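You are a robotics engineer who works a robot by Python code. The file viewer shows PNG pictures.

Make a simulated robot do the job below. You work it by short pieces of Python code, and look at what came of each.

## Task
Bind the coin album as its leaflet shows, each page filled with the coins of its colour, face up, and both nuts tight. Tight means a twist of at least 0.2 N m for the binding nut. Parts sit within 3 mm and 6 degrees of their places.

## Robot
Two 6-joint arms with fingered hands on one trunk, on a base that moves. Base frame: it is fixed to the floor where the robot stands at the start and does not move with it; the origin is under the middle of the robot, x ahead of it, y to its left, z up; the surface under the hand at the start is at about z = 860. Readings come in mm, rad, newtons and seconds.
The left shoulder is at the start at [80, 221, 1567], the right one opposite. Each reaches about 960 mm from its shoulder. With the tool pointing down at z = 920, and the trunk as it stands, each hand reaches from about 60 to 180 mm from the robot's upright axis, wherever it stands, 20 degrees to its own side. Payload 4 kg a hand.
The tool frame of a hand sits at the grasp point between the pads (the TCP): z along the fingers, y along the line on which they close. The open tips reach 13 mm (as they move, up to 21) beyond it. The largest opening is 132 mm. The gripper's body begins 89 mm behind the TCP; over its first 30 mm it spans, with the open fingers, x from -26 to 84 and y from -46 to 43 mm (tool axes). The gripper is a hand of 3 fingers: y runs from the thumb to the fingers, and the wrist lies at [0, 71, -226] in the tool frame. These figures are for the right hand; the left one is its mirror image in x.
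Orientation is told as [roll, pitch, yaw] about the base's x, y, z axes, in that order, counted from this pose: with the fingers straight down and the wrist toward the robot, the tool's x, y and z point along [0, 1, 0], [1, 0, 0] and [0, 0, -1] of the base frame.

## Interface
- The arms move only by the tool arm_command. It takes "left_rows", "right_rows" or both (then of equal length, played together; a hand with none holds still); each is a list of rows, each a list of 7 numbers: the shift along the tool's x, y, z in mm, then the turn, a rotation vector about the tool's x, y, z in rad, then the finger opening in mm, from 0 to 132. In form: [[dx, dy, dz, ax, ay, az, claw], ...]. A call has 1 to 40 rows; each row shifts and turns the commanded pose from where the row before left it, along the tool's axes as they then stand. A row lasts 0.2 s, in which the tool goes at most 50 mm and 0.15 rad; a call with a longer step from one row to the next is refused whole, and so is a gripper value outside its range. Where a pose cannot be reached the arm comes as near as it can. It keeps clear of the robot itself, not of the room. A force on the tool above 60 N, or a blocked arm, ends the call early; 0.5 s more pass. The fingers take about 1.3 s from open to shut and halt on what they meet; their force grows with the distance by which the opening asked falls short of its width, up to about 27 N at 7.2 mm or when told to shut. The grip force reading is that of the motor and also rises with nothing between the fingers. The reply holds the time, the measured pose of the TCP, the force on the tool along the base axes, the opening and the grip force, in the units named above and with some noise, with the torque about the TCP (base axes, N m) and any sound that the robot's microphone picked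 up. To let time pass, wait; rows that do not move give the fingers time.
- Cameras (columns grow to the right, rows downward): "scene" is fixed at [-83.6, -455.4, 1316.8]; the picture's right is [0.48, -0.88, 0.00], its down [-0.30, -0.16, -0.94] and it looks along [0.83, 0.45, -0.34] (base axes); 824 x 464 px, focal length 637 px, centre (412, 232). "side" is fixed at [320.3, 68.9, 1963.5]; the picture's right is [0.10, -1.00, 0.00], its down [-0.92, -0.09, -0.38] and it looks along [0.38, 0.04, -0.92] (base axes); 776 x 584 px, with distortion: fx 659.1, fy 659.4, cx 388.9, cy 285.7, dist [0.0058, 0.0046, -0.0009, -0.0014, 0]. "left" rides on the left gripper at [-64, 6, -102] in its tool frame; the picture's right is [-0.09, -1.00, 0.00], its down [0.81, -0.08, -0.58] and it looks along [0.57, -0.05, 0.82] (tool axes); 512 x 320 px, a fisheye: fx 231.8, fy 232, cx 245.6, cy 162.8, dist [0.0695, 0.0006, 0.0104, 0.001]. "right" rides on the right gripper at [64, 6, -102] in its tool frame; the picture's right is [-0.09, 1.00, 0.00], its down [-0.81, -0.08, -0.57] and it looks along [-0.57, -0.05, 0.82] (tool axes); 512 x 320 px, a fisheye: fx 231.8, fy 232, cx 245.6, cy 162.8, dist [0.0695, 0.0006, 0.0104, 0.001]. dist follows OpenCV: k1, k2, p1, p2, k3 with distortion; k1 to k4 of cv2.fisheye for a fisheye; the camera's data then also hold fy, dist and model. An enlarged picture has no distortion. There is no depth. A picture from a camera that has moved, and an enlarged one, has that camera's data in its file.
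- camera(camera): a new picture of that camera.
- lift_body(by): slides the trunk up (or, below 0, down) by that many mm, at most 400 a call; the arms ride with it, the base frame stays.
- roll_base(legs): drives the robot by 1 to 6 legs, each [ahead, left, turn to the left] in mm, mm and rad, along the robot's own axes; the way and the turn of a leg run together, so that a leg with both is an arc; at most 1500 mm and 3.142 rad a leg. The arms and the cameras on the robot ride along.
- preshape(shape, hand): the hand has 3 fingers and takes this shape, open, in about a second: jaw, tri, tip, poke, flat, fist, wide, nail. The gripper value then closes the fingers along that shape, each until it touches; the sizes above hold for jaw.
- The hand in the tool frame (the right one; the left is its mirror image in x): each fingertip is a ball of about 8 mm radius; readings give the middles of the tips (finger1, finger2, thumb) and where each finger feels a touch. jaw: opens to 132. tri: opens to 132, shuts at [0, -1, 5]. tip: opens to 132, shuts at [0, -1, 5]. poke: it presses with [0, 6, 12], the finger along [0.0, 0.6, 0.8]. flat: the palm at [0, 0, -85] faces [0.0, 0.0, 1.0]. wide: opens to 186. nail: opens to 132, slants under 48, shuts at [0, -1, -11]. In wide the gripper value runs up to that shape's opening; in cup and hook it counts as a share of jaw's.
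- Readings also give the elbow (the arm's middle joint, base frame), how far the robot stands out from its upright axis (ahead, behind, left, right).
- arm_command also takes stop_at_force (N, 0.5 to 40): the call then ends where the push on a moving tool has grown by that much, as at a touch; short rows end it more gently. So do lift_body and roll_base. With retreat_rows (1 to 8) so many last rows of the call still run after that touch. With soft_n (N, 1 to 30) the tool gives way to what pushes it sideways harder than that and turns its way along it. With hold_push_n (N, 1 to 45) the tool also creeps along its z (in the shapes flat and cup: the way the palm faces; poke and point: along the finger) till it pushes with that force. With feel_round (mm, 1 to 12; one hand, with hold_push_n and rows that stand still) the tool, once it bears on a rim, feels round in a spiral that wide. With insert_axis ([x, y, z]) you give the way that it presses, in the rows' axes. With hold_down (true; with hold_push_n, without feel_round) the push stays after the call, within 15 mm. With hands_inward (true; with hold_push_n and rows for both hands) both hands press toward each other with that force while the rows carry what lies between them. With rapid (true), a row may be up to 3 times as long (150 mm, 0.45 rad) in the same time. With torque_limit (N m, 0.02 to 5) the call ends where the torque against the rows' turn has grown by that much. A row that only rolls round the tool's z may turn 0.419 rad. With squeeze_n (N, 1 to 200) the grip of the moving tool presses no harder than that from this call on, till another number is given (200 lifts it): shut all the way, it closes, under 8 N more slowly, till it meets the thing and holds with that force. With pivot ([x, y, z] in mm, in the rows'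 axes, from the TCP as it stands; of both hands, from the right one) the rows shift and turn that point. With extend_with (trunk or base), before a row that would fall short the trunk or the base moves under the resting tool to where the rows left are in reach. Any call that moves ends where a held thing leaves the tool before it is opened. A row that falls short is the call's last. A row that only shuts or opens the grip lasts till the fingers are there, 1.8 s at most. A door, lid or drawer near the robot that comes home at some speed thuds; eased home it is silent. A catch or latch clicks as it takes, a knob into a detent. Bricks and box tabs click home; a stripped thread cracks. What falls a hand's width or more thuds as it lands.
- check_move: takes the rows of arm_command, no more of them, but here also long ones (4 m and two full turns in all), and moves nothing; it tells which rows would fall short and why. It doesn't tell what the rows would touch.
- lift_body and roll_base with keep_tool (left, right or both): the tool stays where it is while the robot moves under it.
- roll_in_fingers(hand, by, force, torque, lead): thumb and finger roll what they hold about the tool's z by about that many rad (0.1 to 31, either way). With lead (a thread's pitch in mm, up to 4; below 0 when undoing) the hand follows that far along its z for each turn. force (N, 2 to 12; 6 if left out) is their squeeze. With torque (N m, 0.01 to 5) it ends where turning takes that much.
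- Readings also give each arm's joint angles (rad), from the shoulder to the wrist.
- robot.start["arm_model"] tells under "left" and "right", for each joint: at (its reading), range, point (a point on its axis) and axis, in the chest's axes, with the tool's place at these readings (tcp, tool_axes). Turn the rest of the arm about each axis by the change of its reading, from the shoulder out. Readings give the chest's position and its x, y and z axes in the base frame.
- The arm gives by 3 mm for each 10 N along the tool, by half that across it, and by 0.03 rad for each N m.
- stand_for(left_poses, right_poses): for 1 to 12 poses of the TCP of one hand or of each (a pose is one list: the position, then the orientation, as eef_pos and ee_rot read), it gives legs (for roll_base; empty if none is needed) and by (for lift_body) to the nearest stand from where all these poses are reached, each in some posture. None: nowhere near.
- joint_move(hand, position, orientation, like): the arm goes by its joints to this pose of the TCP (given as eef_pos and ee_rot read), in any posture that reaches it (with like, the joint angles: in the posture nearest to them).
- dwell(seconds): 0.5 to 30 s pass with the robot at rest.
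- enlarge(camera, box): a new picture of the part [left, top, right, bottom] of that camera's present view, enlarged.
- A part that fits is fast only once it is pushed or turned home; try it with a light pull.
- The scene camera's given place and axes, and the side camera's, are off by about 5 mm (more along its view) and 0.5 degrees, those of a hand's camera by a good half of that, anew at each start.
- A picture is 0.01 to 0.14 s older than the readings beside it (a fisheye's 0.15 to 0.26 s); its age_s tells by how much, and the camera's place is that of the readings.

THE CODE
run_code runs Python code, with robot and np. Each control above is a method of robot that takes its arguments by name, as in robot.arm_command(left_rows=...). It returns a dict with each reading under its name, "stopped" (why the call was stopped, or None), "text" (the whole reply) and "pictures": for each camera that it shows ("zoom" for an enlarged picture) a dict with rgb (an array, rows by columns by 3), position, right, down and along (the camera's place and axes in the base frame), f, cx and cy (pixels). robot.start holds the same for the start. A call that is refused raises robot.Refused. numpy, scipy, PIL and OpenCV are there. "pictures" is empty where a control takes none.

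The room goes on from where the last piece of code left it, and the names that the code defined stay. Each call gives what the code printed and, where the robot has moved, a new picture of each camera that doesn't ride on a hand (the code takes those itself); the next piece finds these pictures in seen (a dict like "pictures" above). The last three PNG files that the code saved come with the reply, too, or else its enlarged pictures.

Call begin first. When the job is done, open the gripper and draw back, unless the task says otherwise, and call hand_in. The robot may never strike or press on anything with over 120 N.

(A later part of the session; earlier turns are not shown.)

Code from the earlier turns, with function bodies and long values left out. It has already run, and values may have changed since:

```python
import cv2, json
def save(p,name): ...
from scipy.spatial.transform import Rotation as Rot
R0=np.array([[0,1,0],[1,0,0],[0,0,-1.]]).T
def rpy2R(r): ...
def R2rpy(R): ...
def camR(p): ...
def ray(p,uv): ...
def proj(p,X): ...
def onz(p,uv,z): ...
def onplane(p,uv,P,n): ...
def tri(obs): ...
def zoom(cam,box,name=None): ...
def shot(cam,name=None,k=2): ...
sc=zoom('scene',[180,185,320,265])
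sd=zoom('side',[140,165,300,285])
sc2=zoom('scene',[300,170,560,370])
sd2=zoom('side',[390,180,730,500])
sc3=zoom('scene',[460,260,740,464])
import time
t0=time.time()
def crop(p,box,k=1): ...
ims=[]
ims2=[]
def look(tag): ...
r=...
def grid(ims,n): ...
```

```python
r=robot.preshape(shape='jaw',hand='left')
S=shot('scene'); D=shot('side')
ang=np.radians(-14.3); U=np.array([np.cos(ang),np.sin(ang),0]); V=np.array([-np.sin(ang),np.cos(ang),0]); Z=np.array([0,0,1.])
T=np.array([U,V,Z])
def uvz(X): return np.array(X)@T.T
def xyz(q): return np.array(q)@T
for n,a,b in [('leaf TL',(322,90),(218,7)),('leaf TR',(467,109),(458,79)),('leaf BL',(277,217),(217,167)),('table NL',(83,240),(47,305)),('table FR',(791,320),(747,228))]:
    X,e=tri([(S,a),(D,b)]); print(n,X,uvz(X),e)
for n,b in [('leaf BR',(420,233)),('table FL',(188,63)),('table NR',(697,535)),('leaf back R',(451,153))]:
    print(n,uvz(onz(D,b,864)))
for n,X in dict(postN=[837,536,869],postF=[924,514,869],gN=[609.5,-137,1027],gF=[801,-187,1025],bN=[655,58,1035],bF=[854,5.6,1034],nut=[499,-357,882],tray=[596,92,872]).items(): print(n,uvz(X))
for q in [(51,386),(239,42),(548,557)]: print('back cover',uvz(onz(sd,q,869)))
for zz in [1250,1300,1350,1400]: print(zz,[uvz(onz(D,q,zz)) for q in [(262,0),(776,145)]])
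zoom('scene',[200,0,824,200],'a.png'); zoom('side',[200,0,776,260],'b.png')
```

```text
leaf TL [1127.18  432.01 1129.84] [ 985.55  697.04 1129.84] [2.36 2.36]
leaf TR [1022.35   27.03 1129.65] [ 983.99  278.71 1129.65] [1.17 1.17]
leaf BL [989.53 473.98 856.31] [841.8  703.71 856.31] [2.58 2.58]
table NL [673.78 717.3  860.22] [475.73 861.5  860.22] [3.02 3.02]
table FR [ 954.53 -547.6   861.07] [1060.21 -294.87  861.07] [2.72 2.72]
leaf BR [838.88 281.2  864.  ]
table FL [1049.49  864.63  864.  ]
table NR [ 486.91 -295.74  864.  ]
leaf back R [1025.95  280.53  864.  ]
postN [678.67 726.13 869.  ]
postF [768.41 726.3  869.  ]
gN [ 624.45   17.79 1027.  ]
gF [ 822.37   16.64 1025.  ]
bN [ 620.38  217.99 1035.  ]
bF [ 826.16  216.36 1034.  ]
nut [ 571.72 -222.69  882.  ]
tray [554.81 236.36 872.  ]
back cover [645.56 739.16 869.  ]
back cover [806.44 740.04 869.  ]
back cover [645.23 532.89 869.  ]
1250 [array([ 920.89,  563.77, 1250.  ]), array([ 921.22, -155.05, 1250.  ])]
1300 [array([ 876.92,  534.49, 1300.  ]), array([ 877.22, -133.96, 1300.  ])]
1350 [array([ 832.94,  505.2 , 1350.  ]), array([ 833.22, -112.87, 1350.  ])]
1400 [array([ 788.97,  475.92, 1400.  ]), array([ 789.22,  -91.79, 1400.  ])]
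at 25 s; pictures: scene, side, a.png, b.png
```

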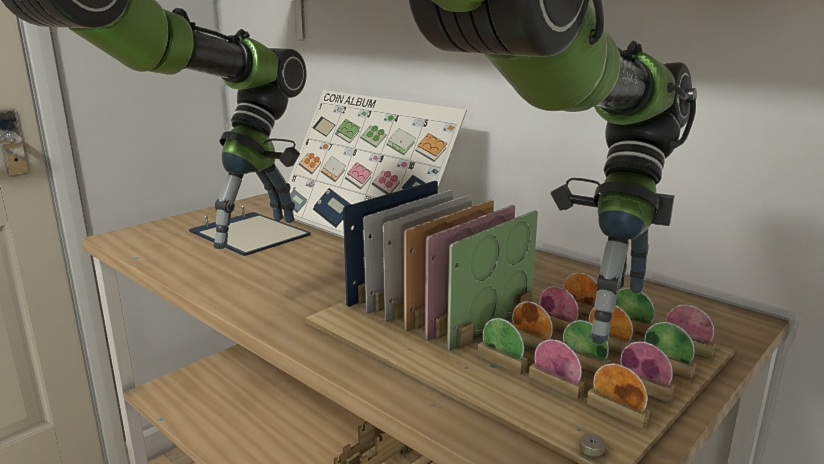

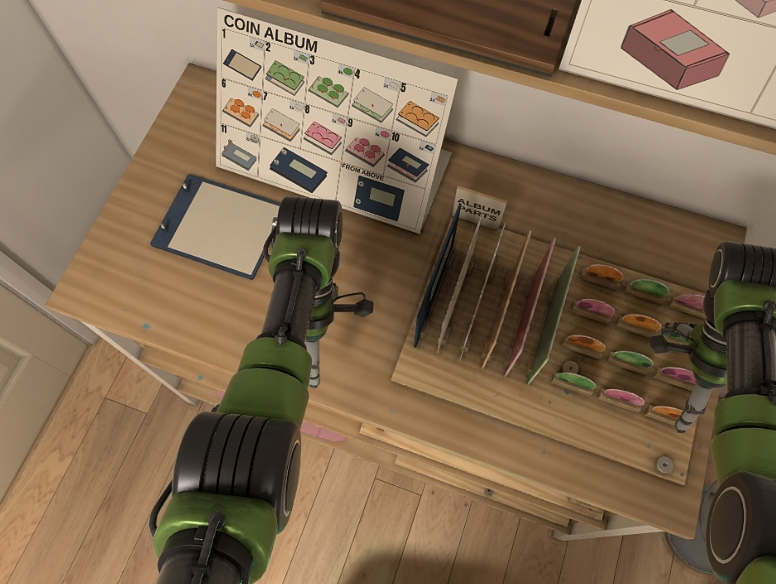

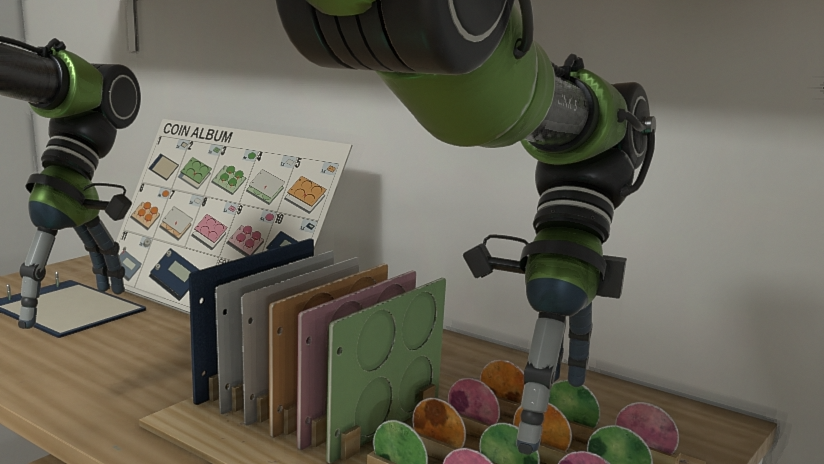

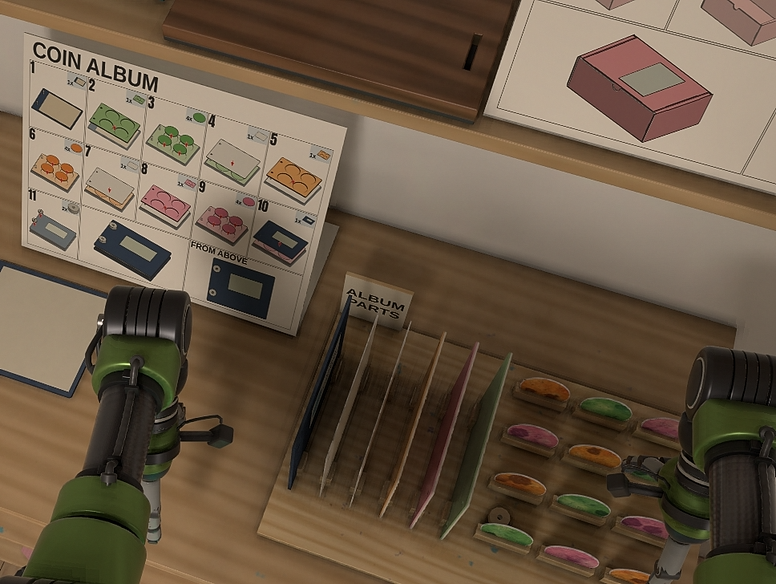

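```python
src='''
AM=robot.start['arm_model']
JI=[0,1,3,4,5,6]
def rodr(a,t):
    K=np.array([[0,-a[2],a[1]],[a[2],0,-a[0]],[-a[1],a[0],0]]); return np.eye(3)+np.sin(t)*K+(1-np.cos(t))*K@K
ARM={}
for h in ['left','right']:
    m=AM[h]; ax=np.array(m['axis'])[JI]; ax/=np.linalg.norm(ax,axis=1)[:,None]
    Rt=np.array(m['tool_axes']).T; u_,_,v_=np.linalg.svd(Rt)
    ARM[h]=dict(at=np.array(m['at'])[JI],rg=np.array(m['range'])[JI],pt=np.array(m['point'])[JI],ax=ax,tcp=np.array(m['tcp']),R=u_@v_)
def fk(h,q,ch):
    A=ARM[h]; R=ch[1].copy(); p=ch[0].copy(); pts=[]; axs=[]
    for i in range(6):
        P=R@A['pt'][i]+p; a=R@A['ax'][i]; pts.append(P); axs.append(a)
        Q=rodr(a,q[i]-A['at'][i]); R=Q@R; p=Q@(p-P)+P
    return R@A['tcp']+p,R@A['R'],np.array(pts),np.array(axs)
def logR(R): return Rot.from_matrix(R).as_rotvec()
def ik1(h,P,R,ch,q0,it=60):
    q=np.array(q0,float)
    for k in range(it):
        p,Rr,pts,axs=fk(h,q,ch)
        e=np.r_[(P-p)/300,logR(R@Rr.T)]
        if np.linalg.norm(e)<1e-4: return q
        J=np.vstack([np.cross(axs,p-pts).T/300,axs.T])
        dq=J.T@np.linalg.solve(J@J.T+1e-4*np.eye(6),e)
        n=np.abs(dq).max()
        q+=dq*min(1,0.5/n)
    return None
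def wrap(q): return (q+np.pi)%(2*np.pi)-np.pi
def margin(h,q):
    rg=ARM[h]['rg']; return np.minimum(q-rg[:,0],rg[:,1]-q)
def ikall(h,P,R,ch):
    out=[]
    for j5,j6,j7 in [(0,-1,0),(0,1,0),(1.5,-1,2),(-1.5,-1,2),(1.5,1,-2),(-1.5,1,-2)]:
        q=ik1(h,P,R,ch,[0,0.4,1.3,j5,j6,j7])
        if q is None: continue
        q=wrap(q)
        if q[2]<0 or abs(q[0])>2: continue
        for qq in [q,wrap(q*np.array([1,1,1,1,-1,1])+np.array([0,0,0,np.pi,0,np.pi]))]:
            qq=ik1(h,P,R,ch,qq)
            if qq is not None and not any(np.abs(wrap(qq-o)).max()<0.05 for o in out): out.append(wrap(qq))
        if len(out)>=2: break
    return sorted(out,key=lambda q:-margin(h,q).min())
def chest_at(u,v,head=0,z=1566.7):
    Rz=Rot.from_euler('z',ang+head).as_matrix()
    return (xyz([u,v,z])+Rz@np.array([5,0,0]),Rz)
def Rzy(zdir,ydir):
    z=xyz(zdir)*1.0; z/=np.linalg.norm(z); y=xyz(ydir)*1.0; y=y-z*(y@z); y/=np.linalg.norm(y); return np.array([np.cross(y,z),y,z]).T
'''
exec(src); open('kin.py','w').write(src)
ch0=(np.array(robot.start['chest position']),np.array(robot.start['chest axes']).T)
print(fk('left',ARM['left']['at'],ch0)[:2])
print('shelf/wall',[uvz(onplane(S,q,xyz([1065,0,0]),U)) for q in [(700,0),(824,17),(300,38)]])
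for q in [(603,272),(649,287),(595,309),(641,323),(585,344),(631,359),(576,381),(623,397)]: print(uvz(onz(D,q,905)))
def show(name,h,q,R,ch):
    s=ikall(h,xyz(q),R,ch)
    print(name,h,[(np.round(x,2).tolist(),round(margin(h,x).min(),2)) for x in s])
for bu,bv,bz in [(150,300,1567),(150,300,1450),(150,350,1400)]:
    ch=chest_at(bu,bv,0,bz); print('---',bu,bv,bz)
    show('album thumb near','left',[725,636,880],Rzy([0,0,-1],[1,0,0]),ch)
    show('album thumb far','left',[725,636,880],Rzy([0,0,-1],[-1,0,0]),ch)
    show('album thumb left','left',[725,636,880],Rzy([0,0,-1],[0,-1,0]),ch)
    show('album thumb right','left',[725,636,880],Rzy([0,0,-1],[0,1,0]),ch)
    for c in [(640,-40,925),(820,-190,925)]:
        show('coin thumb near','right',c,Rzy([0,0,-1],[1,0,0]),ch)
        show('coin thumb far','right',c,Rzy([0,0,-1],[-1,0,0]),ch)
    for c in [(720,17,1015),(720,217,1015)]:
        show('page thumb left','right',c,Rzy([0,0,-1],[0,-1,0]),ch)
        show('page thumb right','right',c,Rzy([0,0,-1],[0,1,0]),ch)
```

```text
(array([629.61, 209.23, 987.91]), array([[ 0.,  1.,  0.],
       [ 1., -0., -0.],
       [-0.,  0., -1.]]))
shelf/wall [array([1065.  ,  -91.65, 1321.23]), array([1065. , -256.8, 1299.4]), array([1065.  ,  873.88, 1234.74])]
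[855.1  -50.26 905.  ]
[ 854.28 -131.73  905.  ]
[782.6  -52.82 905.  ]
[ 784.24 -132.08  905.  ]
[715.58 -51.3  905.  ]
[ 716.07 -129.27  905.  ]
[648.61 -52.18 905.  ]
[ 648.61 -130.34  905.  ]
--- 150 300 1567
album thumb near left []
album thumb far left [([0.26, 0.2, 1.18, 0.26, -0.72, 2.74], np.float64(0.26)), ([0.26, 0.2, 1.18, -2.88, 0.72, -0.4], np.float64(-0.02))]
album thumb left left [([0.09, 0.39, 0.9, -0.73, -1.3, -1.46], np.float64(0.7)), ([0.09, 0.39, 0.9, 2.41, 1.3, 1.69], np.float64(0.45))]
album thumb right left [([0.36, 0.53, 0.67, 0.65, -1.5, 1.07], np.float64(0.5)), ([0.36, 0.53, 0.66, -2.5, 1.5, -2.08], np.float64(0.37))]
coin thumb near right [([0.24, 0.34, 1.12, -0.19, -2.13, -0.29], np.float64(-0.13)), ([0.24, 0.34, 1.12, 2.96, 2.13, 2.85], np.float64(-0.13))]
coin thumb far right [([0.34, -0.05, 1.61, 0.27, -0.91, 2.71], np.float64(0.29)), ([0.34, -0.05, 1.61, -2.87, 0.91, -0.43], np.float64(-0.01))]
coin thumb near right []
coin thumb far right [([0.48, 0.78, 0.36, 0.57, -0.58, 2.26], np.float64(0.32)), ([0.48, 0.78, 0.36, -2.57, 0.58, -0.88], np.float64(0.29))]
page thumb left right [([0.27, 0.35, 1.36, 0.7, -1.85, 1.46], np.float64(0.15)), ([0.27, 0.35, 1.36, -2.44, 1.85, -1.68], np.float64(0.15))]
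page thumb right right [([-0.02, 0.3, 1.44, -0.71, -1.71, -1.67], np.float64(0.3)), ([-0.02, 0.3, 1.44, 2.44, 1.71, 1.47], np.float64(0.3))]
page thumb left right [([-0.14, 0.31, 1.42, 0.69, -1.61, 1.78], np.float64(0.4)), ([-0.14, 0.31, 1.42, -2.45, 1.61, -1.36], np.float64(0.4))]
page thumb right right [([-0.4, 0.42, 1.25, -0.68, -1.91, -1.33], np.float64(0.1)), ([-0.4, 0.42, 1.25, 2.47, 1.91, 1.82], np.float64(0.1))]
--- 150 300 1450
album thumb near left [([0.2, 0.58, 0.94, 2.98, 2.21, 2.89], np.float64(-0.2)), ([0.2, 0.58, 0.95, -0.16, -2.21, -0.25], np.float64(-0.2))]
album thumb far left [([0.26, 0.16, 1.58, 0.19, -1.07, 2.84], np.float64(0.16)), ([0.26, 0.16, 1.58, -2.95, 1.07, -0.3], np.float64(-0.09))]
album thumb left left [([0.09, 0.32, 1.36, 2.45, 1.6, 1.43], np.float64(0.41)), ([0.09, 0.32, 1.36, -0.7, -1.6, -1.71], np.float64(0.41))]
album thumb right left [([0.36, 0.41, 1.22, -2.47, 1.85, -1.81], np.float64(0.16)), ([0.36, 0.41, 1.22, 0.67, -1.85, 1.33], np.float64(0.16))]
coin thumb near right [([0.24, 0.32, 1.49, -0.26, -2.48, -0.39], np.float64(-0.47)), ([0.24, 0.32, 1.49, 2.89, 2.48, 2.75], np.float64(-0.47))]
coin thumb far right [([0.34, -0.04, 1.94, 0.23, -1.24, 2.8], np.float64(0.2)), ([0.34, -0.04, 1.94, -2.91, 1.24, -0.34], np.float64(-0.05))]
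coin thumb near right []
coin thumb far right [([0.48, 0.59, 1.05, 0.35, -1.04, 2.58], np.float64(0.42)), ([0.48, 0.59, 1.05, -2.79, 1.04, -0.56], np.float64(0.07))]
page thumb left right [([0.27, 0.41, 1.62, 0.79, -2.09, 1.69], np.float64(-0.08)), ([0.27, 0.41, 1.62, -2.35, 2.09, -1.45], np.float64(-0.08))]
page thumb right right [([-0.02, 0.37, 1.69, -0.76, -1.95, -1.89], np.float64(0.06)), ([-0.02, 0.37, 1.69, 2.38, 1.95, 1.26], np.float64(0.06))]
page thumb left right [([-0.14, 0.38, 1.67, 0.73, -1.85, 1.99], np.float64(0.16)), ([-0.14, 0.38, 1.67, -2.42, 1.85, -1.15], np.float64(0.16))]
page thumb right right [([-0.4, 0.47, 1.52, -0.78, -2.15, -1.56], np.float64(-0.14)), ([-0.4, 0.47, 1.52, 2.36, 2.15, 1.58], np.float64(-0.14))]
--- 150 350 1400
album thumb near left [([0.11, 0.54, 1.16, 3.03, 2.39, 2.98], np.float64(-0.39)), ([0.11, 0.54, 1.16, -0.11, -2.39, -0.17], np.float64(-0.39))]
album thumb far left [([0.15, 0.15, 1.74, 0.1, -1.2, 2.99], np.float64(0.02)), ([0.15, 0.15, 1.74, -3.04, 1.2, -0.15], np.float64(-0.18))]
album thumb left left [([-0.01, 0.32, 1.5, 2.43, 1.77, 1.42], np.float64(0.24)), ([-0.01, 0.32, 1.5, -0.72, -1.77, -1.73], np.float64(0.24))]
album thumb right left [([0.27, 0.37, 1.42, -2.42, 1.92, -1.63], np.float64(0.09)), ([0.27, 0.37, 1.42, 0.72, -1.92, 1.52], np.float64(0.09))]
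coin thumb near right [([0.34, 0.38, 1.54, -0.4, -2.56, -0.6], np.float64(-0.55)), ([0.34, 0.38, 1.54, 2.74, 2.56, 2.54], np.float64(-0.55))]
coin thumb far right [([0.46, 0.05, 1.99, 0.29, -1.41, 2.73], np.float64(0.28)), ([0.46, 0.05, 1.99, -2.85, 1.41, -0.42], np.float64(0.02))]
coin thumb near right []
coin thumb far right [([0.55, 0.68, 1.04, 0.38, -1.14, 2.53], np.float64(0.47)), ([0.55, 0.68, 1.04, -2.76, 1.14, -0.61], np.float64(0.1))]
page thumb left right [([0.36, 0.5, 1.63, 0.85, -2.21, 1.71], np.float64(-0.21)), ([0.36, 0.5, 1.63, -2.29, 2.21, -1.43], np.float64(-0.21))]
page thumb right right [([0.09, 0.43, 1.75, -0.77, -1.98, -2.05], np.float64(0.03)), ([0.09, 0.43, 1.75, 2.37, 1.98, 1.09], np.float64(0.03))]
page thumb left right [([-0.03, 0.42, 1.76, 0.79, -2.01, 2.02], np.float64(-0.0)), ([-0.03, 0.42, 1.76, -2.35, 2.01, -1.12], np.float64(-0.0))]
page thumb right right [([-0.31, 0.48, 1.66, -0.85, -2.19, -1.76], np.float64(-0.19)), ([-0.31, 0.48, 1.66, 2.29, 2.19, 1.38], np.float64(-0.19))]
at 25 s; pictures: none, as the robot has not moved
```

```python
src2='''
def hand_spheres(h,w):
    s=1 if h=='right' else -1
    L=[(0,0,-122,46),(0,15,-152,46),(0,42,-190,46),(0,71,-226,58),(64*s,6,-102,24),(-48*s,0,-135,20)]
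    yt=w/2+9; zt=5 if w<135 else 5-(w-135)*0.3
    yk=36+w*0.2 if w<135 else 63+(w-135)*0.2
    for x,sg in [(12,1),(-12,1),(0,-1)]:
        L+=[(x,sg*yt,zt,9),(x,sg*(yt*0.45+yk*0.55),-16,11),(x,sg*yk,-42,14),(x,sg*(yk+25)/2,-68,12)]
    return np.array(L,float)
def arm_spheres(h,q,ch,w,held=None):
    p,R,pts,axs=fk(h,q,ch); H=hand_spheres(h,w)
    if held is not None: H=np.vstack([H,held])
    S=[np.c_[H[:,:3]@R.T+p,H[:,3]]]
    sh,el,wr=pts[1],pts[2],pts[4]; fo=pts[3]
    S.append([np.r_[sh+(el-sh)*t,65] for t in (0.3,0.55,0.8,1)])
    S.append([np.r_[fo+(wr-fo)*t,52] for t in (0,0.3,0.6,0.85)])
    return np.vstack(S)
OBS={'table':([478,-295,700],[1060,863,863]),'tray':([553,-260,860],[885,240,873]),'pages':([620,12,860],[828,222,1036]),
 'coins':([640,-245,860],[862,-15,938]),'shelf':([835,-600,1315],[1100,1000,1700]),'wall':([1060,-900,0],[1200,1200,2500]),
 'sign':([870,130,860],[930,230,940]),'album':([643,530,860],[808,742,870]),'posts':([674,720,860],[774,732,895])}
for i in range(8): OBS['leaf%d'%i]=([840+18*i,275,860],[1030,705,860+34*(i+1)])
def clear(S,skip=()):
    c=uvz(S[:,:3]); best=(1e9,None,None)
    for n,(lo,hi) in OBS.items():
        if any(n.startswith(k) for k in skip): continue
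        d=np.linalg.norm(np.maximum(0,np.maximum(np.array(lo)-c,c-np.array(hi))),axis=1)-S[:,3]
        i=d.argmin()
        if d[i]<best[0]: best=(round(float(d[i]),1),n,int(i))
    return best
def between(A,B):
    d=np.linalg.norm(A[:,None,:3]-B[None,:,:3],axis=2)-A[:,None,3]-B[None,:,3]; i=np.unravel_index(d.argmin(),d.shape); return round(float(d.min()),1),(int(i[0]),int(i[1]))
def body_clear(S,ch):
    c=(S[:,:3]-ch[0])@ch[1]; c=c[np.r_[0:len(S)-8,len(S)-5:len(S)]]; r=S[np.r_[0:len(S)-8,len(S)-5:len(S)],3]
    d=np.linalg.norm(np.maximum(0,np.maximum(np.array([-150,-130,-900])-c,c-np.array([120,130,250]))),axis=1)-r
    return round(float(d.min()),1)
'''
exec(src2); open('kin.py','a').write(src2)
ch=chest_at(150,300,0,1567)
def page_frames(C,yaw,roll):
    n=np.array([-np.cos(yaw),np.sin(yaw),0]); side=np.cross([0,0,1],n)
    t=np.cos(roll)*np.array([0,0,1.])-np.sin(roll)*np.array([np.sin(yaw),np.cos(yaw),0]); a=np.cross(t,n)
    return np.array(C,float),a,t,n
res=[]
for C in [(u,v,z) for u in (620,700) for v in (250,330,400) for z in (1130,1200)]:
  for yaw in np.radians([-20,0,20,40,60]):
    for roll in np.radians([0,30,60,90]):
        C_,a,t,n=page_frames(C,yaw,roll)
        PW=xyz(C_-40*a); RW=Rzy(-n,-t)
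        qW=[q for q in ikall('left',PW,RW,ch) if margin('left',q).min()>0.15 and abs(q[4])>0.35]
        if not qW: continue
        for sg in (1,-1):
            PP=xyz(C_+12*a+70*t); RP=Rzy(-t,sg*n)
            qP=[q for q in ikall('right',PP,RP,ch) if margin('right',q).min()>0.15 and abs(q[4])>0.35]
            for qw in qW:
                for qp in qP:
                    A=arm_spheres('left',qw,ch,160); B=arm_spheres('right',qp,ch,4)
                    res.append((C,round(np.degrees(yaw)),round(np.degrees(roll)),sg,qw,qp,min(clear(A)[0],clear(B)[0]),between(A,B)[0],min(body_clear(A,ch),body_clear(B,ch))))
print(len(res))
qalb=np.array([0.26, 0.2, 1.18, 0.26, -0.72, 2.74]); qpick={1:np.array([0.27,0.35,1.36,0.7,-1.85,1.46]),-1:np.array([-0.02,0.3,1.44,-0.71,-1.71,-1.67])}
good=[x for x in res if x[6]>30 and x[8]>10 and x[4][4]<0 and x[5][4]<0]
good.sort(key=lambda x:np.linalg.norm(x[4]-qalb)+np.linalg.norm(x[5]-qpick[x[3]]))
for x in good[:25]: print(x)
```

```text
362
((700, 330, 1130), 40, 90, -1, array([ 0.02, -0.1 ,  1.72,  1.56, -1.42,  0.05]), array([ 0.06, -0.11,  1.57,  1.56, -1.63, -0.1 ]), 41.2, 28.7, 25.3)
((700, 330, 1200), 40, 90, -1, array([ 0.02, -0.1 ,  1.92,  1.53, -1.42,  0.26]), array([ 0.06, -0.13,  1.8 ,  1.58, -1.63,  0.1 ]), 92.6, 28.7, 24.8)
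((700, 400, 1200), 40, 90, -1, array([ 0.22, -0.07,  1.9 ,  1.58, -1.62,  0.26]), array([-0.14, -0.12,  1.79,  1.56, -1.43,  0.1 ]), 92.6, 28.7, 26.4)
((700, 400, 1130), 40, 90, -1, array([ 0.22, -0.08,  1.7 ,  1.57, -1.62,  0.05]), array([-0.14, -0.1 ,  1.56,  1.59, -1.43, -0.1 ]), 41.2, 28.7, 25.3)
((700, 250, 1200), 60, 90, -1, array([-0.1 ,  0.11,  1.69,  1.59, -1.65,  0.23]), array([ 0.15, -0.35,  1.99,  1.56, -1.38,  0.07]), 77.4, 28.7, 11.3)
((620, 330, 1130), 40, 90, -1, array([ 0.03, -0.32,  1.91,  1.57, -1.43,  0.03]), array([ 0.08, -0.31,  1.75,  1.56, -1.65, -0.13]), 68.6, 28.8, 18.7)
((700, 250, 1130), 60, 90, -1, array([-0.1 ,  0.1 ,  1.49,  1.57, -1.65,  0.03]), array([ 0.15, -0.32,  1.76,  1.6 , -1.38, -0.13]), 56.0, 28.7, 12.8)
((620, 330, 1200), 40, 90, -1, array([ 0.03, -0.31,  2.11,  1.54, -1.43,  0.23]), array([ 0.08, -0.34,  1.98,  1.58, -1.66,  0.07]), 132.7, 28.8, 17.9)
((700, 400, 1130), 40, 60, -1, array([ 0.24, -0.05,  1.54,  1.9 , -1.59,  0.35]), array([-0.21, -0.03,  1.93,  1.16, -1.58,  0.71]), 133.4, 28.7, 19.9)
((700, 330, 1200), 60, 90, -1, array([ 0.09,  0.11,  1.69,  1.63, -1.83,  0.24]), array([-0.16, -0.35,  1.98,  1.53, -1.06,  0.08]), 77.4, 28.7, 35.1)
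((700, 330, 1130), 40, 60, -1, array([ 0.05, -0.07,  1.57,  1.92, -1.41,  0.29]), array([-0.01, -0.05,  1.95,  1.21, -1.75,  0.65]), 107.4, 28.7, 25.2)
((700, 400, 1200), 40, 60, -1, array([ 0.24, -0.06,  1.76,  1.89, -1.53,  0.54]), array([-0.21,  0.03,  2.07,  1.17, -1.66,  0.9 ]), 125.5, 28.7, 15.3)
((700, 330, 1130), 60, 90, -1, array([ 0.09,  0.1 ,  1.49,  1.58, -1.84,  0.03]), array([-0.16, -0.32,  1.76,  1.64, -1.06, -0.15]), 58.8, 28.7, 34.9)
((700, 330, 1200), 40, 60, -1, array([ 0.05, -0.09,  1.79,  1.88, -1.34,  0.48]), array([-0.01,  0.01,  2.1 ,  1.26, -1.82,  0.85]), 125.5, 28.7, 24.9)
((700, 250, 1130), 60, 60, -1, array([-0.08,  0.15,  1.32,  1.89, -1.63,  0.33]), array([ 0.08, -0.25,  2.14,  1.14, -1.52,  0.73]), 96.7, 28.7, 20.9)
((700, 250, 1200), 60, 60, -1, array([-0.08,  0.13,  1.55,  1.9 , -1.56,  0.53]), array([ 0.08, -0.19,  2.3 ,  1.13, -1.61,  0.93]), 114.3, 28.7, 22.8)
((620, 330, 1200), 60, 90, -1, array([ 0.12, -0.1 ,  1.92,  1.65, -1.85,  0.27]), array([-0.24, -0.56,  2.12,  1.58, -0.98, -0.01]), 143.8, 28.7, 26.3)
((620, 330, 1130), 40, 60, -1, array([ 0.06, -0.28,  1.76,  1.92, -1.42,  0.27]), array([-0.02, -0.26,  2.15,  1.21, -1.74,  0.63]), 112.6, 28.7, 22.2)
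((700, 330, 1130), 60, 60, -1, array([ 0.1 ,  0.15,  1.31,  1.88, -1.8 ,  0.38]), array([-0.21, -0.24,  2.13,  1.02, -1.28,  0.86]), 112.9, 28.7, 27.4)
((700, 250, 1200), 60, 90, 1, array([-0.1 ,  0.11,  1.69,  1.59, -1.65,  0.23]), array([-0.44, -0.5 ,  2.08, -1.54, -0.61, -0.03]), 77.4, 19.9, 15.7)
((700, 330, 1200), 60, 60, -1, array([ 0.1 ,  0.13,  1.55,  1.92, -1.73,  0.59]), array([-0.21, -0.17,  2.29,  0.98, -1.4 ,  1.05]), 114.3, 28.7, 30.8)
((620, 330, 1200), 40, 60, -1, array([ 0.06, -0.3 ,  1.98,  1.88, -1.36,  0.47]), array([-0.02, -0.2 ,  2.31,  1.26, -1.82,  0.85]), 176.7, 28.7, 21.8)
((620, 330, 1130), 60, 60, -1, array([ 0.13, -0.07,  1.57,  1.89, -1.81,  0.43]), array([-0.29, -0.46,  2.3 ,  1.  , -1.19,  0.85]), 125.9, 28.7, 24.6)
((700, 250, 1130), 60, 90, 1, array([-0.1 ,  0.1 ,  1.49,  1.57, -1.65,  0.03]), array([-0.44, -0.46,  1.86, -1.81, -0.64,  0.3 ]), 50.2, 19.9, 16.2)
((700, 250, 1130), 60, 60, 1, array([-0.08,  0.15,  1.32,  1.89, -1.63,  0.33]), array([-0.45, -0.39,  2.25, -0.8 , -0.97, -1.08]), 96.7, 19.9, 10.1)
at 25 s; pictures: none, as the robot has not moved
```

```python
qpickf=np.array([0.27,0.35,1.36,-2.44,1.85,-1.68])
good=[x for x in res if x[6]>30 and x[4][4]<0 and x[5][4]>0 and x[3]==1]
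good.sort(key=lambda x:np.linalg.norm(x[4]-qalb)+np.linalg.norm(x[5]-qpickf))
for x in good[:25]: print(x)
print()
for C in [(620,330,1100),(680,330,1100),(620,400,1050)]:
  for yaw in np.radians([-20,0,20,40]):
    z=np.array([np.sin(yaw),np.cos(yaw),0]); 
    print(C,np.degrees(yaw))
    show(' P','right',np.array(C)-20*z,Rzy(z,[0,0,1]),ch)
    show(' W','left',C,Rzy([0,0,-1],np.cross([0,0,1],z)),ch)
```

```text
((700, 330, 1200), -20, 90, 1, array([-0.71, -0.19,  2.01, -0.99, -0.44,  2.52]), array([ 0.1 ,  0.35,  1.2 , -1.57,  1.32, -0.01]), 64.0, 19.9, -10.9)
((700, 250, 1200), -20, 90, 1, array([-0.88, -0.03,  1.85, -1.17, -0.58,  2.67]), array([ 0.26,  0.4 ,  1.13, -1.57,  1.48, -0.03]), 64.0, 19.9, -6.7)
((620, 250, 1200), -20, 90, 1, array([-1.07, -0.15,  1.98, -1.29, -0.76,  2.77]), array([ 0.3 ,  0.17,  1.46, -1.57,  1.52,  0.06]), 64.0, 19.9, -44.8)
((620, 330, 1200), -20, 90, 1, array([-0.92, -0.34,  2.13, -1.23, -0.61,  2.74]), array([ 0.12,  0.12,  1.52, -1.59,  1.34,  0.08]), 64.0, 19.9, -31.7)
((620, 400, 1200), -20, 90, 1, array([-0.71, -0.48,  2.23, -1.13, -0.4 ,  2.67]), array([-0.04,  0.11,  1.53, -1.6 ,  1.18,  0.08]), 65.2, 19.9, -8.3)
((700, 400, 1200), 0, 90, 1, array([-0.2 , -0.35,  2.14,  1.18, -0.54,  0.44]), array([-0.06,  0.05,  1.61, -1.66,  0.81,  0.12]), 64.2, 19.9, 22.6)
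((700, 250, 1200), 20, 90, 1, array([-0.43, -0.18,  2.  ,  1.24, -0.66,  0.42]), array([ 0.27, -0.18,  1.85, -1.67,  0.8 ,  0.14]), 64.0, 19.9, 13.0)
((620, 250, 1200), 20, 90, 1, array([-0.56, -0.38,  2.16,  1.19, -0.52,  0.44]), array([ 0.36, -0.39,  2.01, -1.62,  0.88,  0.08]), 85.1, 19.9, -12.0)
((620, 400, 1200), 0, 90, 1, array([-0.3 , -0.58,  2.28,  1.26, -0.42,  0.34]), array([-0.08, -0.17,  1.83, -1.67,  0.8 ,  0.14]), 64.4, 19.9, 22.7)
((700, 330, 1200), 20, 90, 1, array([-0.17, -0.25,  2.06,  1.37, -0.9 ,  0.31]), array([ 0.01, -0.21,  1.88, -1.73,  0.54,  0.19]), 64.0, 19.9, 25.0)
((620, 250, 1130), 20, 90, 1, array([-0.56, -0.38,  1.96,  1.55, -0.48,  0.02]), array([ 0.36, -0.36,  1.79, -1.46,  0.89, -0.18]), 42.9, 19.9, -8.5)
((620, 330, 1200), 20, 90, 1, array([-0.23, -0.47,  2.22,  1.4 , -0.83,  0.25]), array([ 0.01, -0.43,  2.04, -1.65,  0.54,  0.09]), 85.1, 19.9, 23.7)
((620, 330, 1130), 20, 90, 1, array([-0.23, -0.46,  2.01,  1.59, -0.82, -0.03]), array([ 0.01, -0.4 ,  1.82, -1.32,  0.56, -0.29]), 42.9, 19.9, 23.8)
((700, 250, 1200), 20, 60, 1, array([-0.39, -0.2 ,  1.89,  1.96, -0.6 ,  0.16]), array([ 0.16, -0.08,  2.2 , -2.51,  1.11,  0.64]), 138.4, 19.9, 15.4)
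((700, 400, 1200), 0, 60, 1, array([-0.16, -0.36,  2.03,  2.08, -0.51,  0.01]), array([-0.14,  0.13,  1.95, -2.46,  1.11,  0.58]), 92.2, 19.9, 23.2)
((700, 250, 1130), 20, 60, 1, array([-0.39, -0.18,  1.68,  2.2 , -0.7 , -0.13]), array([ 0.16, -0.15,  2.05, -2.42,  0.94,  0.48]), 90.2, 19.9, 15.4)
((700, 330, 1130), 20, 60, 1, array([-0.13, -0.23,  1.72,  2.05, -0.93,  0.05]), array([-0.09, -0.16,  2.06, -2.67,  0.81,  0.73]), 90.2, 19.9, 27.3)
((700, 400, 1130), 0, 60, 1, array([-0.16, -0.34,  1.81,  2.33, -0.63, -0.29]), array([-0.15,  0.08,  1.81, -2.38,  0.96,  0.43]), 90.2, 19.9, 18.5)
((620, 250, 1200), 20, 60, 1, array([-0.52, -0.39,  2.05,  2.1 , -0.5 , -0.01]), array([ 0.22, -0.3 ,  2.4 , -2.45,  1.12,  0.58]), 169.9, 19.9, 5.8)
((620, 250, 1130), 20, 60, 1, array([-0.52, -0.37,  1.83,  2.35, -0.63, -0.31]), array([ 0.22, -0.37,  2.23, -2.36,  0.95,  0.4 ]), 102.0, 19.9, 4.1)
((620, 330, 1130), 20, 60, 1, array([-0.18, -0.44,  1.88,  2.11, -0.91, -0.04]), array([-0.12, -0.38,  2.24, -2.69,  0.76,  0.75]), 109.7, 19.9, 30.7)
((620, 400, 1200), 0, 60, 1, array([-0.24, -0.58,  2.16,  2.28, -0.49, -0.22]), array([-0.18, -0.07,  2.18, -2.5 ,  1.11,  0.63]), 160.3, 19.9, 23.1)
((700, 330, 1130), 0, 60, 1, array([-0.42, -0.29,  1.77,  2.69, -0.46, -0.68]), array([ 0.03,  0.07,  1.82, -2.26,  1.08,  0.3 ]), 90.2, 19.9, 18.4)
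((620, 400, 1130), 0, 60, 1, array([-0.24, -0.54,  1.94,  2.49, -0.63, -0.47]), array([-0.18, -0.13,  2.03, -2.42,  0.95,  0.47]), 90.3, 19.9, 27.0)
((700, 250, 1130), -20, 30, 1, array([-0.88,  0.  ,  1.37, -2.39, -1.11, -1.59]), array([ 0.01,  0.31,  1.84, -2.52,  1.55,  0.03]), 55.7, 19.9, -8.3)

(620, 330, 1100) -20.0
 P right [([-0.04, 0.26, 1.29, 0.85, -1.79, -1.79], np.float64(0.22)), ([-0.04, 0.26, 1.29, -2.3, 1.79, 1.35], np.float64(0.22))]
 W left [([-0.59, 0.08, 1.98, -0.54, -1.6, -2.35], np.float64(0.41)), ([-0.59, 0.08, 1.98, 2.6, 1.6, 0.79], np.float64(0.26))]
(620, 330, 1100) 0.0
 P right [([-0.01, 0.02, 1.59, 0.87, -1.59, -1.53], np.float64(0.42)), ([-0.01, 0.02, 1.59, -2.27, 1.59, 1.61], np.float64(0.42))]
 W left [([-0.54, 0.04, 2.03, -0.34, -1.46, -2.67], np.float64(0.33)), ([-0.54, 0.04, 2.03, 2.8, 1.46, 0.47], np.float64(0.06))]
(620, 330, 1100) 20.0
 P right [([-0.06, -0.2, 1.81, 0.82, -1.29, -1.26], np.float64(0.72)), ([-0.06, -0.2, 1.81, -2.32, 1.29, 1.88], np.float64(0.54))]
 W left [([-0.48, 0.02, 2.05, -0.08, -1.38, -3.03], np.float64(-0.03)), ([-0.48, 0.02, 2.05, 3.06, 1.38, 0.11], np.float64(-0.2))]
(620, 330, 1100) 40.0
 P right [([-0.26, -0.38, 1.96, 0.59, -0.9, -0.82], np.float64(0.61)), ([-0.26, -0.38, 1.96, -2.55, 0.9, 2.32], np.float64(0.32))]
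 W left [([-0.41, 0.03, 2.04, 0.19, -1.4, 2.89], np.float64(0.12)), ([-0.41, 0.03, 2.04, -2.95, 1.4, -0.26], np.float64(-0.09))]
(680, 330, 1100) -20.0
 P right [([-0.04, 0.45, 1.0, 0.83, -1.73, -1.86], np.float64(0.28)), ([-0.04, 0.45, 1.0, -2.31, 1.73, 1.28], np.float64(0.28))]
 W left [([-0.51, 0.21, 1.81, -0.51, -1.53, -2.39], np.float64(0.47)), ([-0.51, 0.21, 1.81, 2.63, 1.53, 0.75], np.float64(0.23))]
(680, 330, 1100) 0.0
 P right [([-0.01, 0.19, 1.38, 0.87, -1.57, -1.56], np.float64(0.44)), ([-0.01, 0.19, 1.38, -2.27, 1.57, 1.58], np.float64(0.44))]
 W left [([-0.47, 0.17, 1.86, -0.3, -1.4, -2.72], np.float64(0.28)), ([-0.47, 0.17, 1.86, 2.84, 1.4, 0.42], np.float64(0.02))]
(680, 330, 1100) 20.0
 P right [([-0.05, -0.04, 1.66, 0.82, -1.3, -1.27], np.float64(0.71)), ([-0.05, -0.04, 1.66, -2.32, 1.3, 1.88], np.float64(0.54))]
 W left [([-0.41, 0.16, 1.88, -0.04, -1.35, -3.08], np.float64(-0.08)), ([-0.41, 0.16, 1.88, 3.1, 1.35, 0.06], np.float64(-0.24))]
(680, 330, 1100) 40.0
 P right [([-0.21, -0.22, 1.83, 0.61, -0.96, -0.85], np.float64(0.73)), ([-0.21, -0.22, 1.83, -2.53, 0.96, 2.29], np.float64(0.33))]
 W left [([-0.35, 0.17, 1.87, 0.22, -1.38, 2.83], np.float64(0.17)), ([-0.35, 0.17, 1.87, -2.92, 1.38, -0.31], np.float64(-0.05))]
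(620, 400, 1050) -20.0
 P right [([-0.19, 0.32, 1.05, 0.86, -1.57, -1.82], np.float64(0.44)), ([-0.19, 0.32, 1.05, -2.28, 1.57, 1.32], np.float64(0.44))]
 W left [([-0.42, -0.05, 1.97, -0.47, -1.41, -2.42], np.float64(0.58)), ([-0.42, -0.05, 1.97, 2.67, 1.41, 0.72], np.float64(0.19))]
(620, 400, 1050) 0.0
 P right [([-0.19, 0.06, 1.4, 0.88, -1.36, -1.53], np.float64(0.65)), ([-0.19, 0.06, 1.4, -2.26, 1.36, 1.61], np.float64(0.6))]
 W left [([-0.36, -0.08, 2.01, -0.24, -1.27, -2.79], np.float64(0.22)), ([-0.36, -0.08, 2.01, 2.9, 1.27, 0.36], np.float64(-0.04))]
(620, 400, 1050) 20.0
 P right [([-0.29, -0.15, 1.62, 0.8, -1.03, -1.21], np.float64(0.94)), ([-0.29, -0.15, 1.62, -2.34, 1.03, 1.94], np.float64(0.52))]
 W left [([-0.29, -0.09, 2.02, 0.04, -1.23, 3.08], np.float64(-0.08)), ([-0.29, -0.09, 2.02, -3.1, 1.23, -0.06], np.float64(-0.24))]
(620, 400, 1050) 40.0
 P right [([-0.52, -0.28, 1.74, 0.45, -0.67, -0.59], np.float64(0.83)), ([-0.52, -0.28, 1.74, -2.7, 0.67, 2.55], np.float64(0.17))]
 W left [([-0.22, -0.07, 2.0, 0.31, -1.3, 2.68], np.float64(0.32)), ([-0.22, -0.07, 2.0, -2.83, 1.3, -0.46], np.float64(0.03))]
at 25 s; pictures: none, as the robot has not moved
```

```python
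src3='''
ST={}
claw={'left':132,'right':132}
def upd(r,quiet=False):
    for k,v in r.items():
        if k!='pictures': ST[k]=v
    for k in list(ST):
        if k not in r: del ST[k]
    if r.get('stopped') and not quiet: print('STOPPED:',r['stopped'])
    for ln in r['text'].split('\\n'):
        if any(k in ln.lower() for k in ('sound','short','heard','thud','click','crack')) : print('  >',ln)
    return r
def rd(t=0.5): return upd(robot.dwell(seconds=t))
def pose(h): return np.array(ST[h+'_eef_pos'],float),rpy2R(ST[h+'_ee_rot'])
def avgpose(h,n=4):
    ps=[];Rs=[];ft=[]
    for i in range(n):
        rd(); p,R=pose(h); ps.append(p); Rs.append(R); ft.append(ST[h+'_fingertips'])
    return np.mean(ps,0),Rot.from_matrix(np.array(Rs)).mean().as_matrix(),np.mean(ft,0)
def qnow(h): return np.array(ST[h+'_joint angles'])[JI]
def chnow():
    M=np.array(ST['chest axes']).T; u_,_,v_=np.linalg.svd(M); return np.array(ST['chest position'],float),u_@v_
def ease(n):
    t=np.arange(1,n+1)/n; return 0.5*(t*t*(3-2*t))+0.5*t
def mkrows(p0,Ra,poses,w):
    rows=[]
    for p,R in poses:
        rows.append([*map(float,Ra.T@(p-p0)),*map(float,logR(Ra.T@R)),float(w)]); p0,Ra=p,R
    return rows
def play(h,rows,**kw):
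    for i in range(0,len(rows),40):
        r=upd(robot.arm_command(**{h+'_rows':rows[i:i+40]},**kw))
        if r['stopped']: break
    return r
HELD={'left':None,'right':None}
def other(h): return 'left' if h=='right' else 'right'
def audit(h,qs,skip=(),ch=None,qo=None):
    ch=ch or chnow(); o=other(h); B=arm_spheres(o,qnow(o) if qo is None else qo,ch,ST[o+'_width'],HELD[o])
    c=(1e9,);b=(1e9,);bd=1e9;m=1e9;s=1e9
    for q in qs:
        A=arm_spheres(h,q,ch,ST[h+'_width'],HELD[h]); c=min(c,clear(A,skip)); b=min(b,between(A,B)); bd=min(bd,body_clear(A,ch)); m=min(m,margin(h,q).min()); s=min(s,abs(q[4]))
    return dict(room=c,other=b,body=bd,margin=round(float(m),2),minJ6=round(float(s),2))
def jinterp(h,qa,qb,ch,step=35,rstep=0.11):
    ps=[fk(h,qa+(qb-qa)*t,ch)[:2] for t in np.linspace(0,1,21)]
    dp=max(np.linalg.norm(ps[i+1][0]-ps[i][0]) for i in range(20))*20; dr=max(np.linalg.norm(logR(ps[i][1].T@ps[i+1][1])) for i in range(20))*20
    n=int(np.ceil(1.25*max(dp/step,dr/rstep,np.abs(qb-qa).max()/0.16,1)))
    return [qa+(qb-qa)*t for t in ease(n)]
def jgo(h,way,go=True,skip=(),minc=15,mino=10,step=35,rstep=0.11,verb=True):
    ch=chnow(); q=qnow(h); qs=[]; p0,Ra=fk(h,q,ch)[:2]
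    for w in way:
        qs+=jinterp(h,q,np.array(w,float),ch,step,rstep); q=np.array(w,float)
    a=audit(h,qs,skip)
    if verb or not go: print('jgo',h,len(qs),a)
    if not go: return qs
    assert a['room'][0]>minc and a['other'][0]>mino and a['margin']>-0.03,a
    r=play(h,mkrows(p0,Ra,[fk(h,x,ch)[:2] for x in qs],claw[h]))
    e=np.abs(qnow(h)-q).max()
    assert not r['stopped'],r['stopped']
    if e>0.12: raise RuntimeError('posture off %s %s'%(qnow(h),q))
    return r
def linposes(p0,Ra,P,R,step,rstep):
    rv=logR(Ra.T@R); n=int(np.ceil(max(np.linalg.norm(P-p0)/step,np.linalg.norm(rv)/rstep,1e-6)))
    ts=ease(int(np.ceil(n*1.25))) if n>2 else np.arange(1,n+1)/n
    return [(p0+(P-p0)*t,Ra@Rot.from_rotvec(rv*t).as_matrix()) for t in ts]
def track(h,poses,q=None,ch=None):
    ch=ch or chnow(); q=qnow(h) if q is None else q; qs=[]
    for p,R in poses:
        q=ik1(h,p,R,ch,q)
        assert q is not None,'unreachable'
        qs.append(q)
    return qs
def lin(h,P,R=None,step=25,rstep=0.08,go=True,skip=(),minc=3,mino=-5,verb=False,check=True,**kw):
    p0,Ra=pose(h); R=Ra if R is None else R; P=np.array(P,float)
    poses=linposes(p0,Ra,P,R,step,rstep)
    if check:
        qs=track(h,poses); a=audit(h,qs,skip)
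        if verb or not go: print('lin',h,len(qs),a,qs[-1])
        if not go: return qs
        assert a['room'][0]>minc and a['other'][0]>mino and a['margin']>-0.01,a
    return play(h,mkrows(p0,Ra,poses,claw[h]),**kw)
def err(h,P,R):
    p,Ra=pose(h); return np.array(P)-p,logR(R@Ra.T)
def fine(h,P,R,tol=0.5,rtol=0.004,n=3):
    for i in range(n):
        e,er=err(h,P,R)
        if np.linalg.norm(e)<tol and np.linalg.norm(er)<rtol: break
        assert np.linalg.norm(e)<25,e
        lin(h,P,R,check=False)
    return err(h,P,R)
def grip(h,w,n=1,**kw):
    claw[h]=w; return play(h,[[0,0,0,0,0,0,w]]*n,**kw)
def shape(h,s):
    r=upd(robot.preshape(shape=s,hand=h)); claw[h]=186 if s=='wide' else 132; return r
def solve(h,P,R,qref,ch=None):
    q=ik1(h,np.array(P,float),R,ch or chnow(),qref); assert q is not None,'no ik'; return q
def info(h):
    p,R=pose(h); print(h,'uvz',uvz(p),'z',uvz(R[:,2]),'y',uvz(R[:,1]),'q',qnow(h),'w',ST[h+'_width'],'gf',ST[h+'_gripper_force'],'F',ST.get(h+'_mean force',ST[h+'_contact_force']),[ (k,v) for k,v in ST.items() if k.startswith(h) and 'touch' in k])
'''
exec(src3); open('kin.py','a').write(src3)
rd(); info('left'); info('right')
ch=chnow()
wl=[[0.0,0.25,1.5,0.0,-1.9,0.0],[0.1,-0.3,1.95,0.0,-1.0,0.0],[0.15,-0.3,1.95,0.26,-1.0,2.7]]
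wr=[[0.2,0.25,1.5,-0.1,-1.9,-0.2],[0.2,-0.25,1.95,-0.6,-0.8,-0.2],[0.2,-0.25,1.95,-0.6,0.8,-0.2],[0.2,-0.25,1.95,-2.4,1.2,-0.6]]
for h,w in [('left',wl),('right',wr)]:
    qs=jgo(h,w,go=False)
    for q in w: p,R,pts,_=fk(h,np.array(q),ch); print('   ',uvz(p),uvz(R[:,2]),'elbow',uvz(pts[2]),'wrist',uvz(pts[4]))
```

```text
left uvz [561.83 360.23 986.3 ] z [-0. -0. -1.] y [ 0.97  0.25 -0.  ] q [-0.02  0.82  0.5   0.01 -2.01  0.02] w 132.1 gf 0.0 F [0.05, 0.04, -0.05] []
right uvz [ 683.41 -176.67  985.5 ] z [-0.  0. -1.] y [ 0.97  0.25 -0.  ] q [ 0.19  0.78  0.56 -0.14 -2.03 -0.21] w 131.9 gf 0.0 F [0.22, -0.05, 0.14] []
jgo left 51 {'room': (70.8, 'table', 14), 'other': (327.2, (18, 18)), 'body': 15.2, 'margin': 0.01, 'minJ6': 1.0}
    [ 536.94  364.29 1007.15] [ 0.51  0.13 -0.85] elbow [ 148.81  265.32 1212.93] wrist [ 481.41  350.13 1236.58]
    [ 468.47  395.64 1067.89] [ 0.92  0.33 -0.22] elbow [ -46.76  207.79 1197.36] wrist [ 276.32  325.6  1186.63]
    [341.34 344.63 960.87] [-0.    0.02 -1.  ] elbow [ -45.4   204.32 1197.36] wrist [ 271.39  338.13 1186.62]
jgo right 66 {'room': (15.9, 'coins', 14), 'other': (209.2, (10, 21)), 'body': 14.3, 'margin': -0.01, 'minJ6': 0.05}
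    [ 660.37 -173.95 1006.77] [ 0.51  0.06 -0.86] elbow [ 261.68 -188.3  1212.92] wrist [ 604.61 -171.25 1236.57]
    [ 647.26 -207.63 1140.89] [ 1.    0.09 -0.04] elbow [  76.38 -197.5  1194.14] wrist [ 420.06 -180.42 1200.59]
    [ 478.65  -38.95 1380.81] [-0.05  0.66  0.75] elbow [  76.38 -197.5  1194.14] wrist [ 420.06 -180.42 1200.59]
    [449.71 -60.88 998.71] [-0.11  0.34 -0.93] elbow [  76.38 -197.5  1194.14] wrist [ 420.07 -180.44 1200.58]
at 26 s; pictures: scene, side
```

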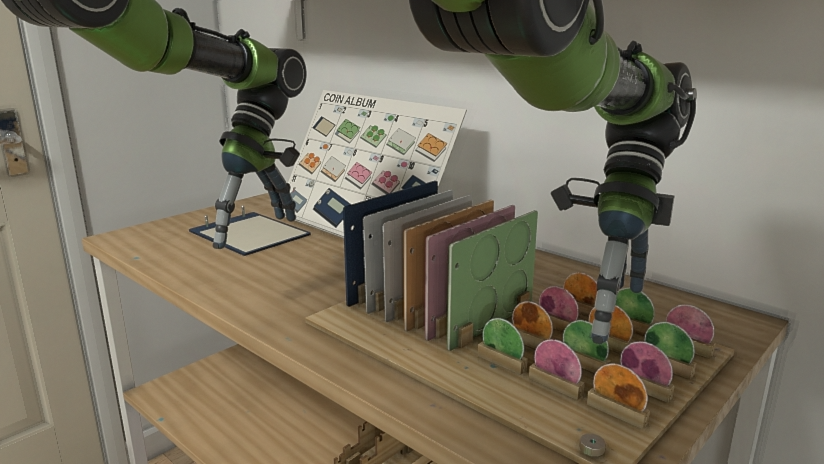

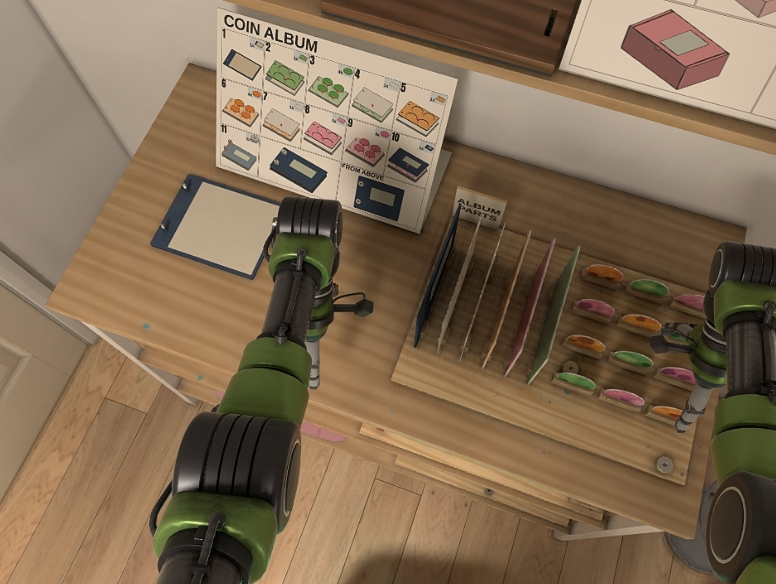

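```python
grip('right',20); grip('left',20)
wl=[[0.0,0.3,1.55,0.0,-1.8,0.0],[0.1,-0.1,2.1,0.0,-1.2,0.0],[0.1,-0.1,2.1,0.26,-1.3,2.7]]
wr=[[0.2,0.4,1.4,-0.1,-1.75,-0.2],[0.2,-0.1,2.1,-0.6,-0.8,-0.2],[0.2,-0.1,2.1,-0.6,0.8,-0.2],[0.2,-0.1,2.1,-2.4,1.45,-0.6]]
for h,w in [('left',wl),('right',wr)]:
    for q in w: p,R,pts,_=fk(h,np.array(q),ch); print('   ',uvz(p),uvz(R[:,2]),'elbow',uvz(pts[2]),'wrist',uvz(pts[4]))
    t0=time.time()
    for q in w:
        jgo(h,[q]); info(h)
    print(time.time()-t0)
print(ST['text'])
```

```text
[ 593.04  378.59 1064.18] [ 0.66  0.17 -0.73] elbow [ 165.79  269.65 1219.85] wrist [ 494.44  353.45 1277.65]
    [ 537.2   420.7  1210.93] [ 0.94  0.34 -0.07] elbow [  23.59  233.44 1189.93] wrist [ 330.54  345.36 1297.77]
    [ 412.19  351.37 1075.96] [ 0.05  0.06 -1.  ] elbow [  23.59  233.44 1189.93] wrist [ 330.55  345.36 1297.76]
jgo left 9 {'room': (77.2, 'pages', 4), 'other': (327.2, (18, 18)), 'body': 72.3, 'margin': 0.01, 'minJ6': 1.8}
left uvz [ 593.4  378.5 1063.3] z [ 0.66  0.17 -0.73] y [0.71 0.18 0.68] q [ 0.    0.29  1.56  0.   -1.8  -0.  ] w 19.4 gf 0.0 F [-0.2, 0.6, 1.0] []
jgo left 9 {'room': (135.1, 'pages', 4), 'other': (332.4, (18, 18)), 'body': 26.3, 'margin': 0.25, 'minJ6': 1.2}
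left uvz [ 540.56  423.44 1209.2 ] z [ 0.94  0.34 -0.08] y [0.07 0.03 1.  ] q [ 0.1 -0.1  2.1  0.  -1.2  0. ] w 19.4 gf 0.0 F [0.4, 0.6, 0.5] []
jgo left 32 {'room': (206.5, 'table', 14), 'other': (338.6, (18, 18)), 'body': 26.3, 'margin': 0.3, 'minJ6': 1.2}
left uvz [ 413.63  350.94 1074.6 ] z [ 0.04  0.06 -1.  ] y [-0.99  0.1  -0.03] q [ 0.09 -0.1   2.1   0.25 -1.3   2.7 ] w 19.4 gf 0.0 F [0.0, 0.8, 0.1] []
6.734020471572876
    [ 754.51 -168.81 1062.8 ] [ 0.67  0.07 -0.74] elbow [ 313.05 -185.75 1236.25] wrist [ 654.37 -168.78 1277.03]
    [ 693.82 -205.32 1307.44] [0.96 0.09 0.26] elbow [ 132.63 -194.71 1189.96] wrist [ 459.06 -178.49 1297.81]
    [ 461.54  -39.81 1489.35] [-0.27  0.65  0.71] elbow [ 132.63 -194.71 1189.96] wrist [ 459.06 -178.49 1297.81]
    [ 493.3   -62.03 1094.86] [-0.05  0.29 -0.96] elbow [ 132.63 -194.71 1189.96] wrist [ 459.07 -178.51 1297.8 ]
jgo right 9 {'room': (33.9, 'coins', 14), 'other': (325.8, (18, 18)), 'body': 118.2, 'margin': 0.01, 'minJ6': 1.75}
right uvz [ 754.9  -167.64 1063.1 ] z [ 0.66  0.08 -0.74] y [0.71 0.24 0.66] q [ 0.2   0.4   1.41 -0.1  -1.76 -0.21] w 20.6 gf 0.0 F [1.3, -0.1, -0.6] []
jgo right 15 {'room': (104.2, 'shelf', 10), 'other': (311.7, (18, 18)), 'body': 25.5, 'margin': 0.29, 'minJ6': 0.8}
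right uvz [ 696.2  -203.75 1307.1 ] z [0.96 0.08 0.27] y [-0.25  0.67  0.7 ] q [ 0.19 -0.1   2.1  -0.62 -0.8  -0.18] w 20.6 gf 0.1 F [0.5, 0.3, 0.8] []
jgo right 19 {'room': (125.7, 'shelf', 14), 'other': (311.7, (18, 18)), 'body': 25.4, 'margin': 0.47, 'minJ6': 0.05}
right uvz [ 463.92  -40.67 1487.9 ] z [-0.27  0.65  0.71] y [-0.89  0.11 -0.44] q [ 0.2  -0.1   2.1  -0.6   0.8  -0.19] w 20.6 gf 0.1 F [1.0, 0.0, 0.1] []
jgo right 25 {'room': (134.8, 'pages', 14), 'other': (222.7, (10, 5)), 'body': 25.5, 'margin': 0.46, 'minJ6': 0.82}
right uvz [ 493.4   -59.58 1094.3 ] z [-0.06  0.28 -0.96] y [-0.66 -0.73 -0.18] q [ 0.2  -0.1   2.1  -2.4   1.45 -0.59] w 20.6 gf 0.0 F [-0.1, 0.1, 0.3] []
7.116995334625244
t: 59.7
left_eef_pos: [487.6, 238.3, 1074.5]
left_ee_rot: [-0.062, 0.034, 2.795]
left_contact_force: [0.5, -0.6, -0.4]
left_wrist_torque: [-0.01, 0.01, 0.02]
left_width: 19.4
left_gripper_force: 0.0
left_shape: jaw
left_fingertips: [[-12.1, 18.1, 5.1], [12.1, 17.9, 4.7], [-0.2, -19.2, 4.6]]
left_joint angles: [0.094, -0.098, 0.0, 2.096, 0.253, -1.304, 2.702]
left_elbow: [81.9, 223.2, 1187.6]
right_eef_pos: [463.4, -179.6, 1094.3]
right_ee_rot: [-0.236, 0.177, -2.549]
right_contact_force: [-0.1, 0.1, 0.3]
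right_wrist_torque: [0.0, 0.0, 0.0]
right_width: 20.6
right_gripper_force: 0.0
right_shape: jaw
right_fingertips: [[11.9, 18.5, 5.2], [-11.7, 18.1, 5.2], [-0.4, -18.4, 4.5]]
right_joint angles: [0.195, -0.099, 0.0, 2.101, -2.403, 1.454, -0.595]
right_elbow: [81.2, -221.5, 1191.7]
right joints allow a turn about the tool's z of: [0.524, -1.047]
trunk travel left (down, up): [-820.0, 20.0]
robot x, y, heading: [1.4, 2.3, 0.005]
stands out: [548.0, 290.0, 322.0, 347.0]
chest position: [1.7, -0.4, 1567.5]
chest axes: [[1.0, 0.0, -0.0016], [0.0, 1.0, 0.0], [0.0016, 0.0, 1.0]]
at 60 s; pictures: scene, side
```

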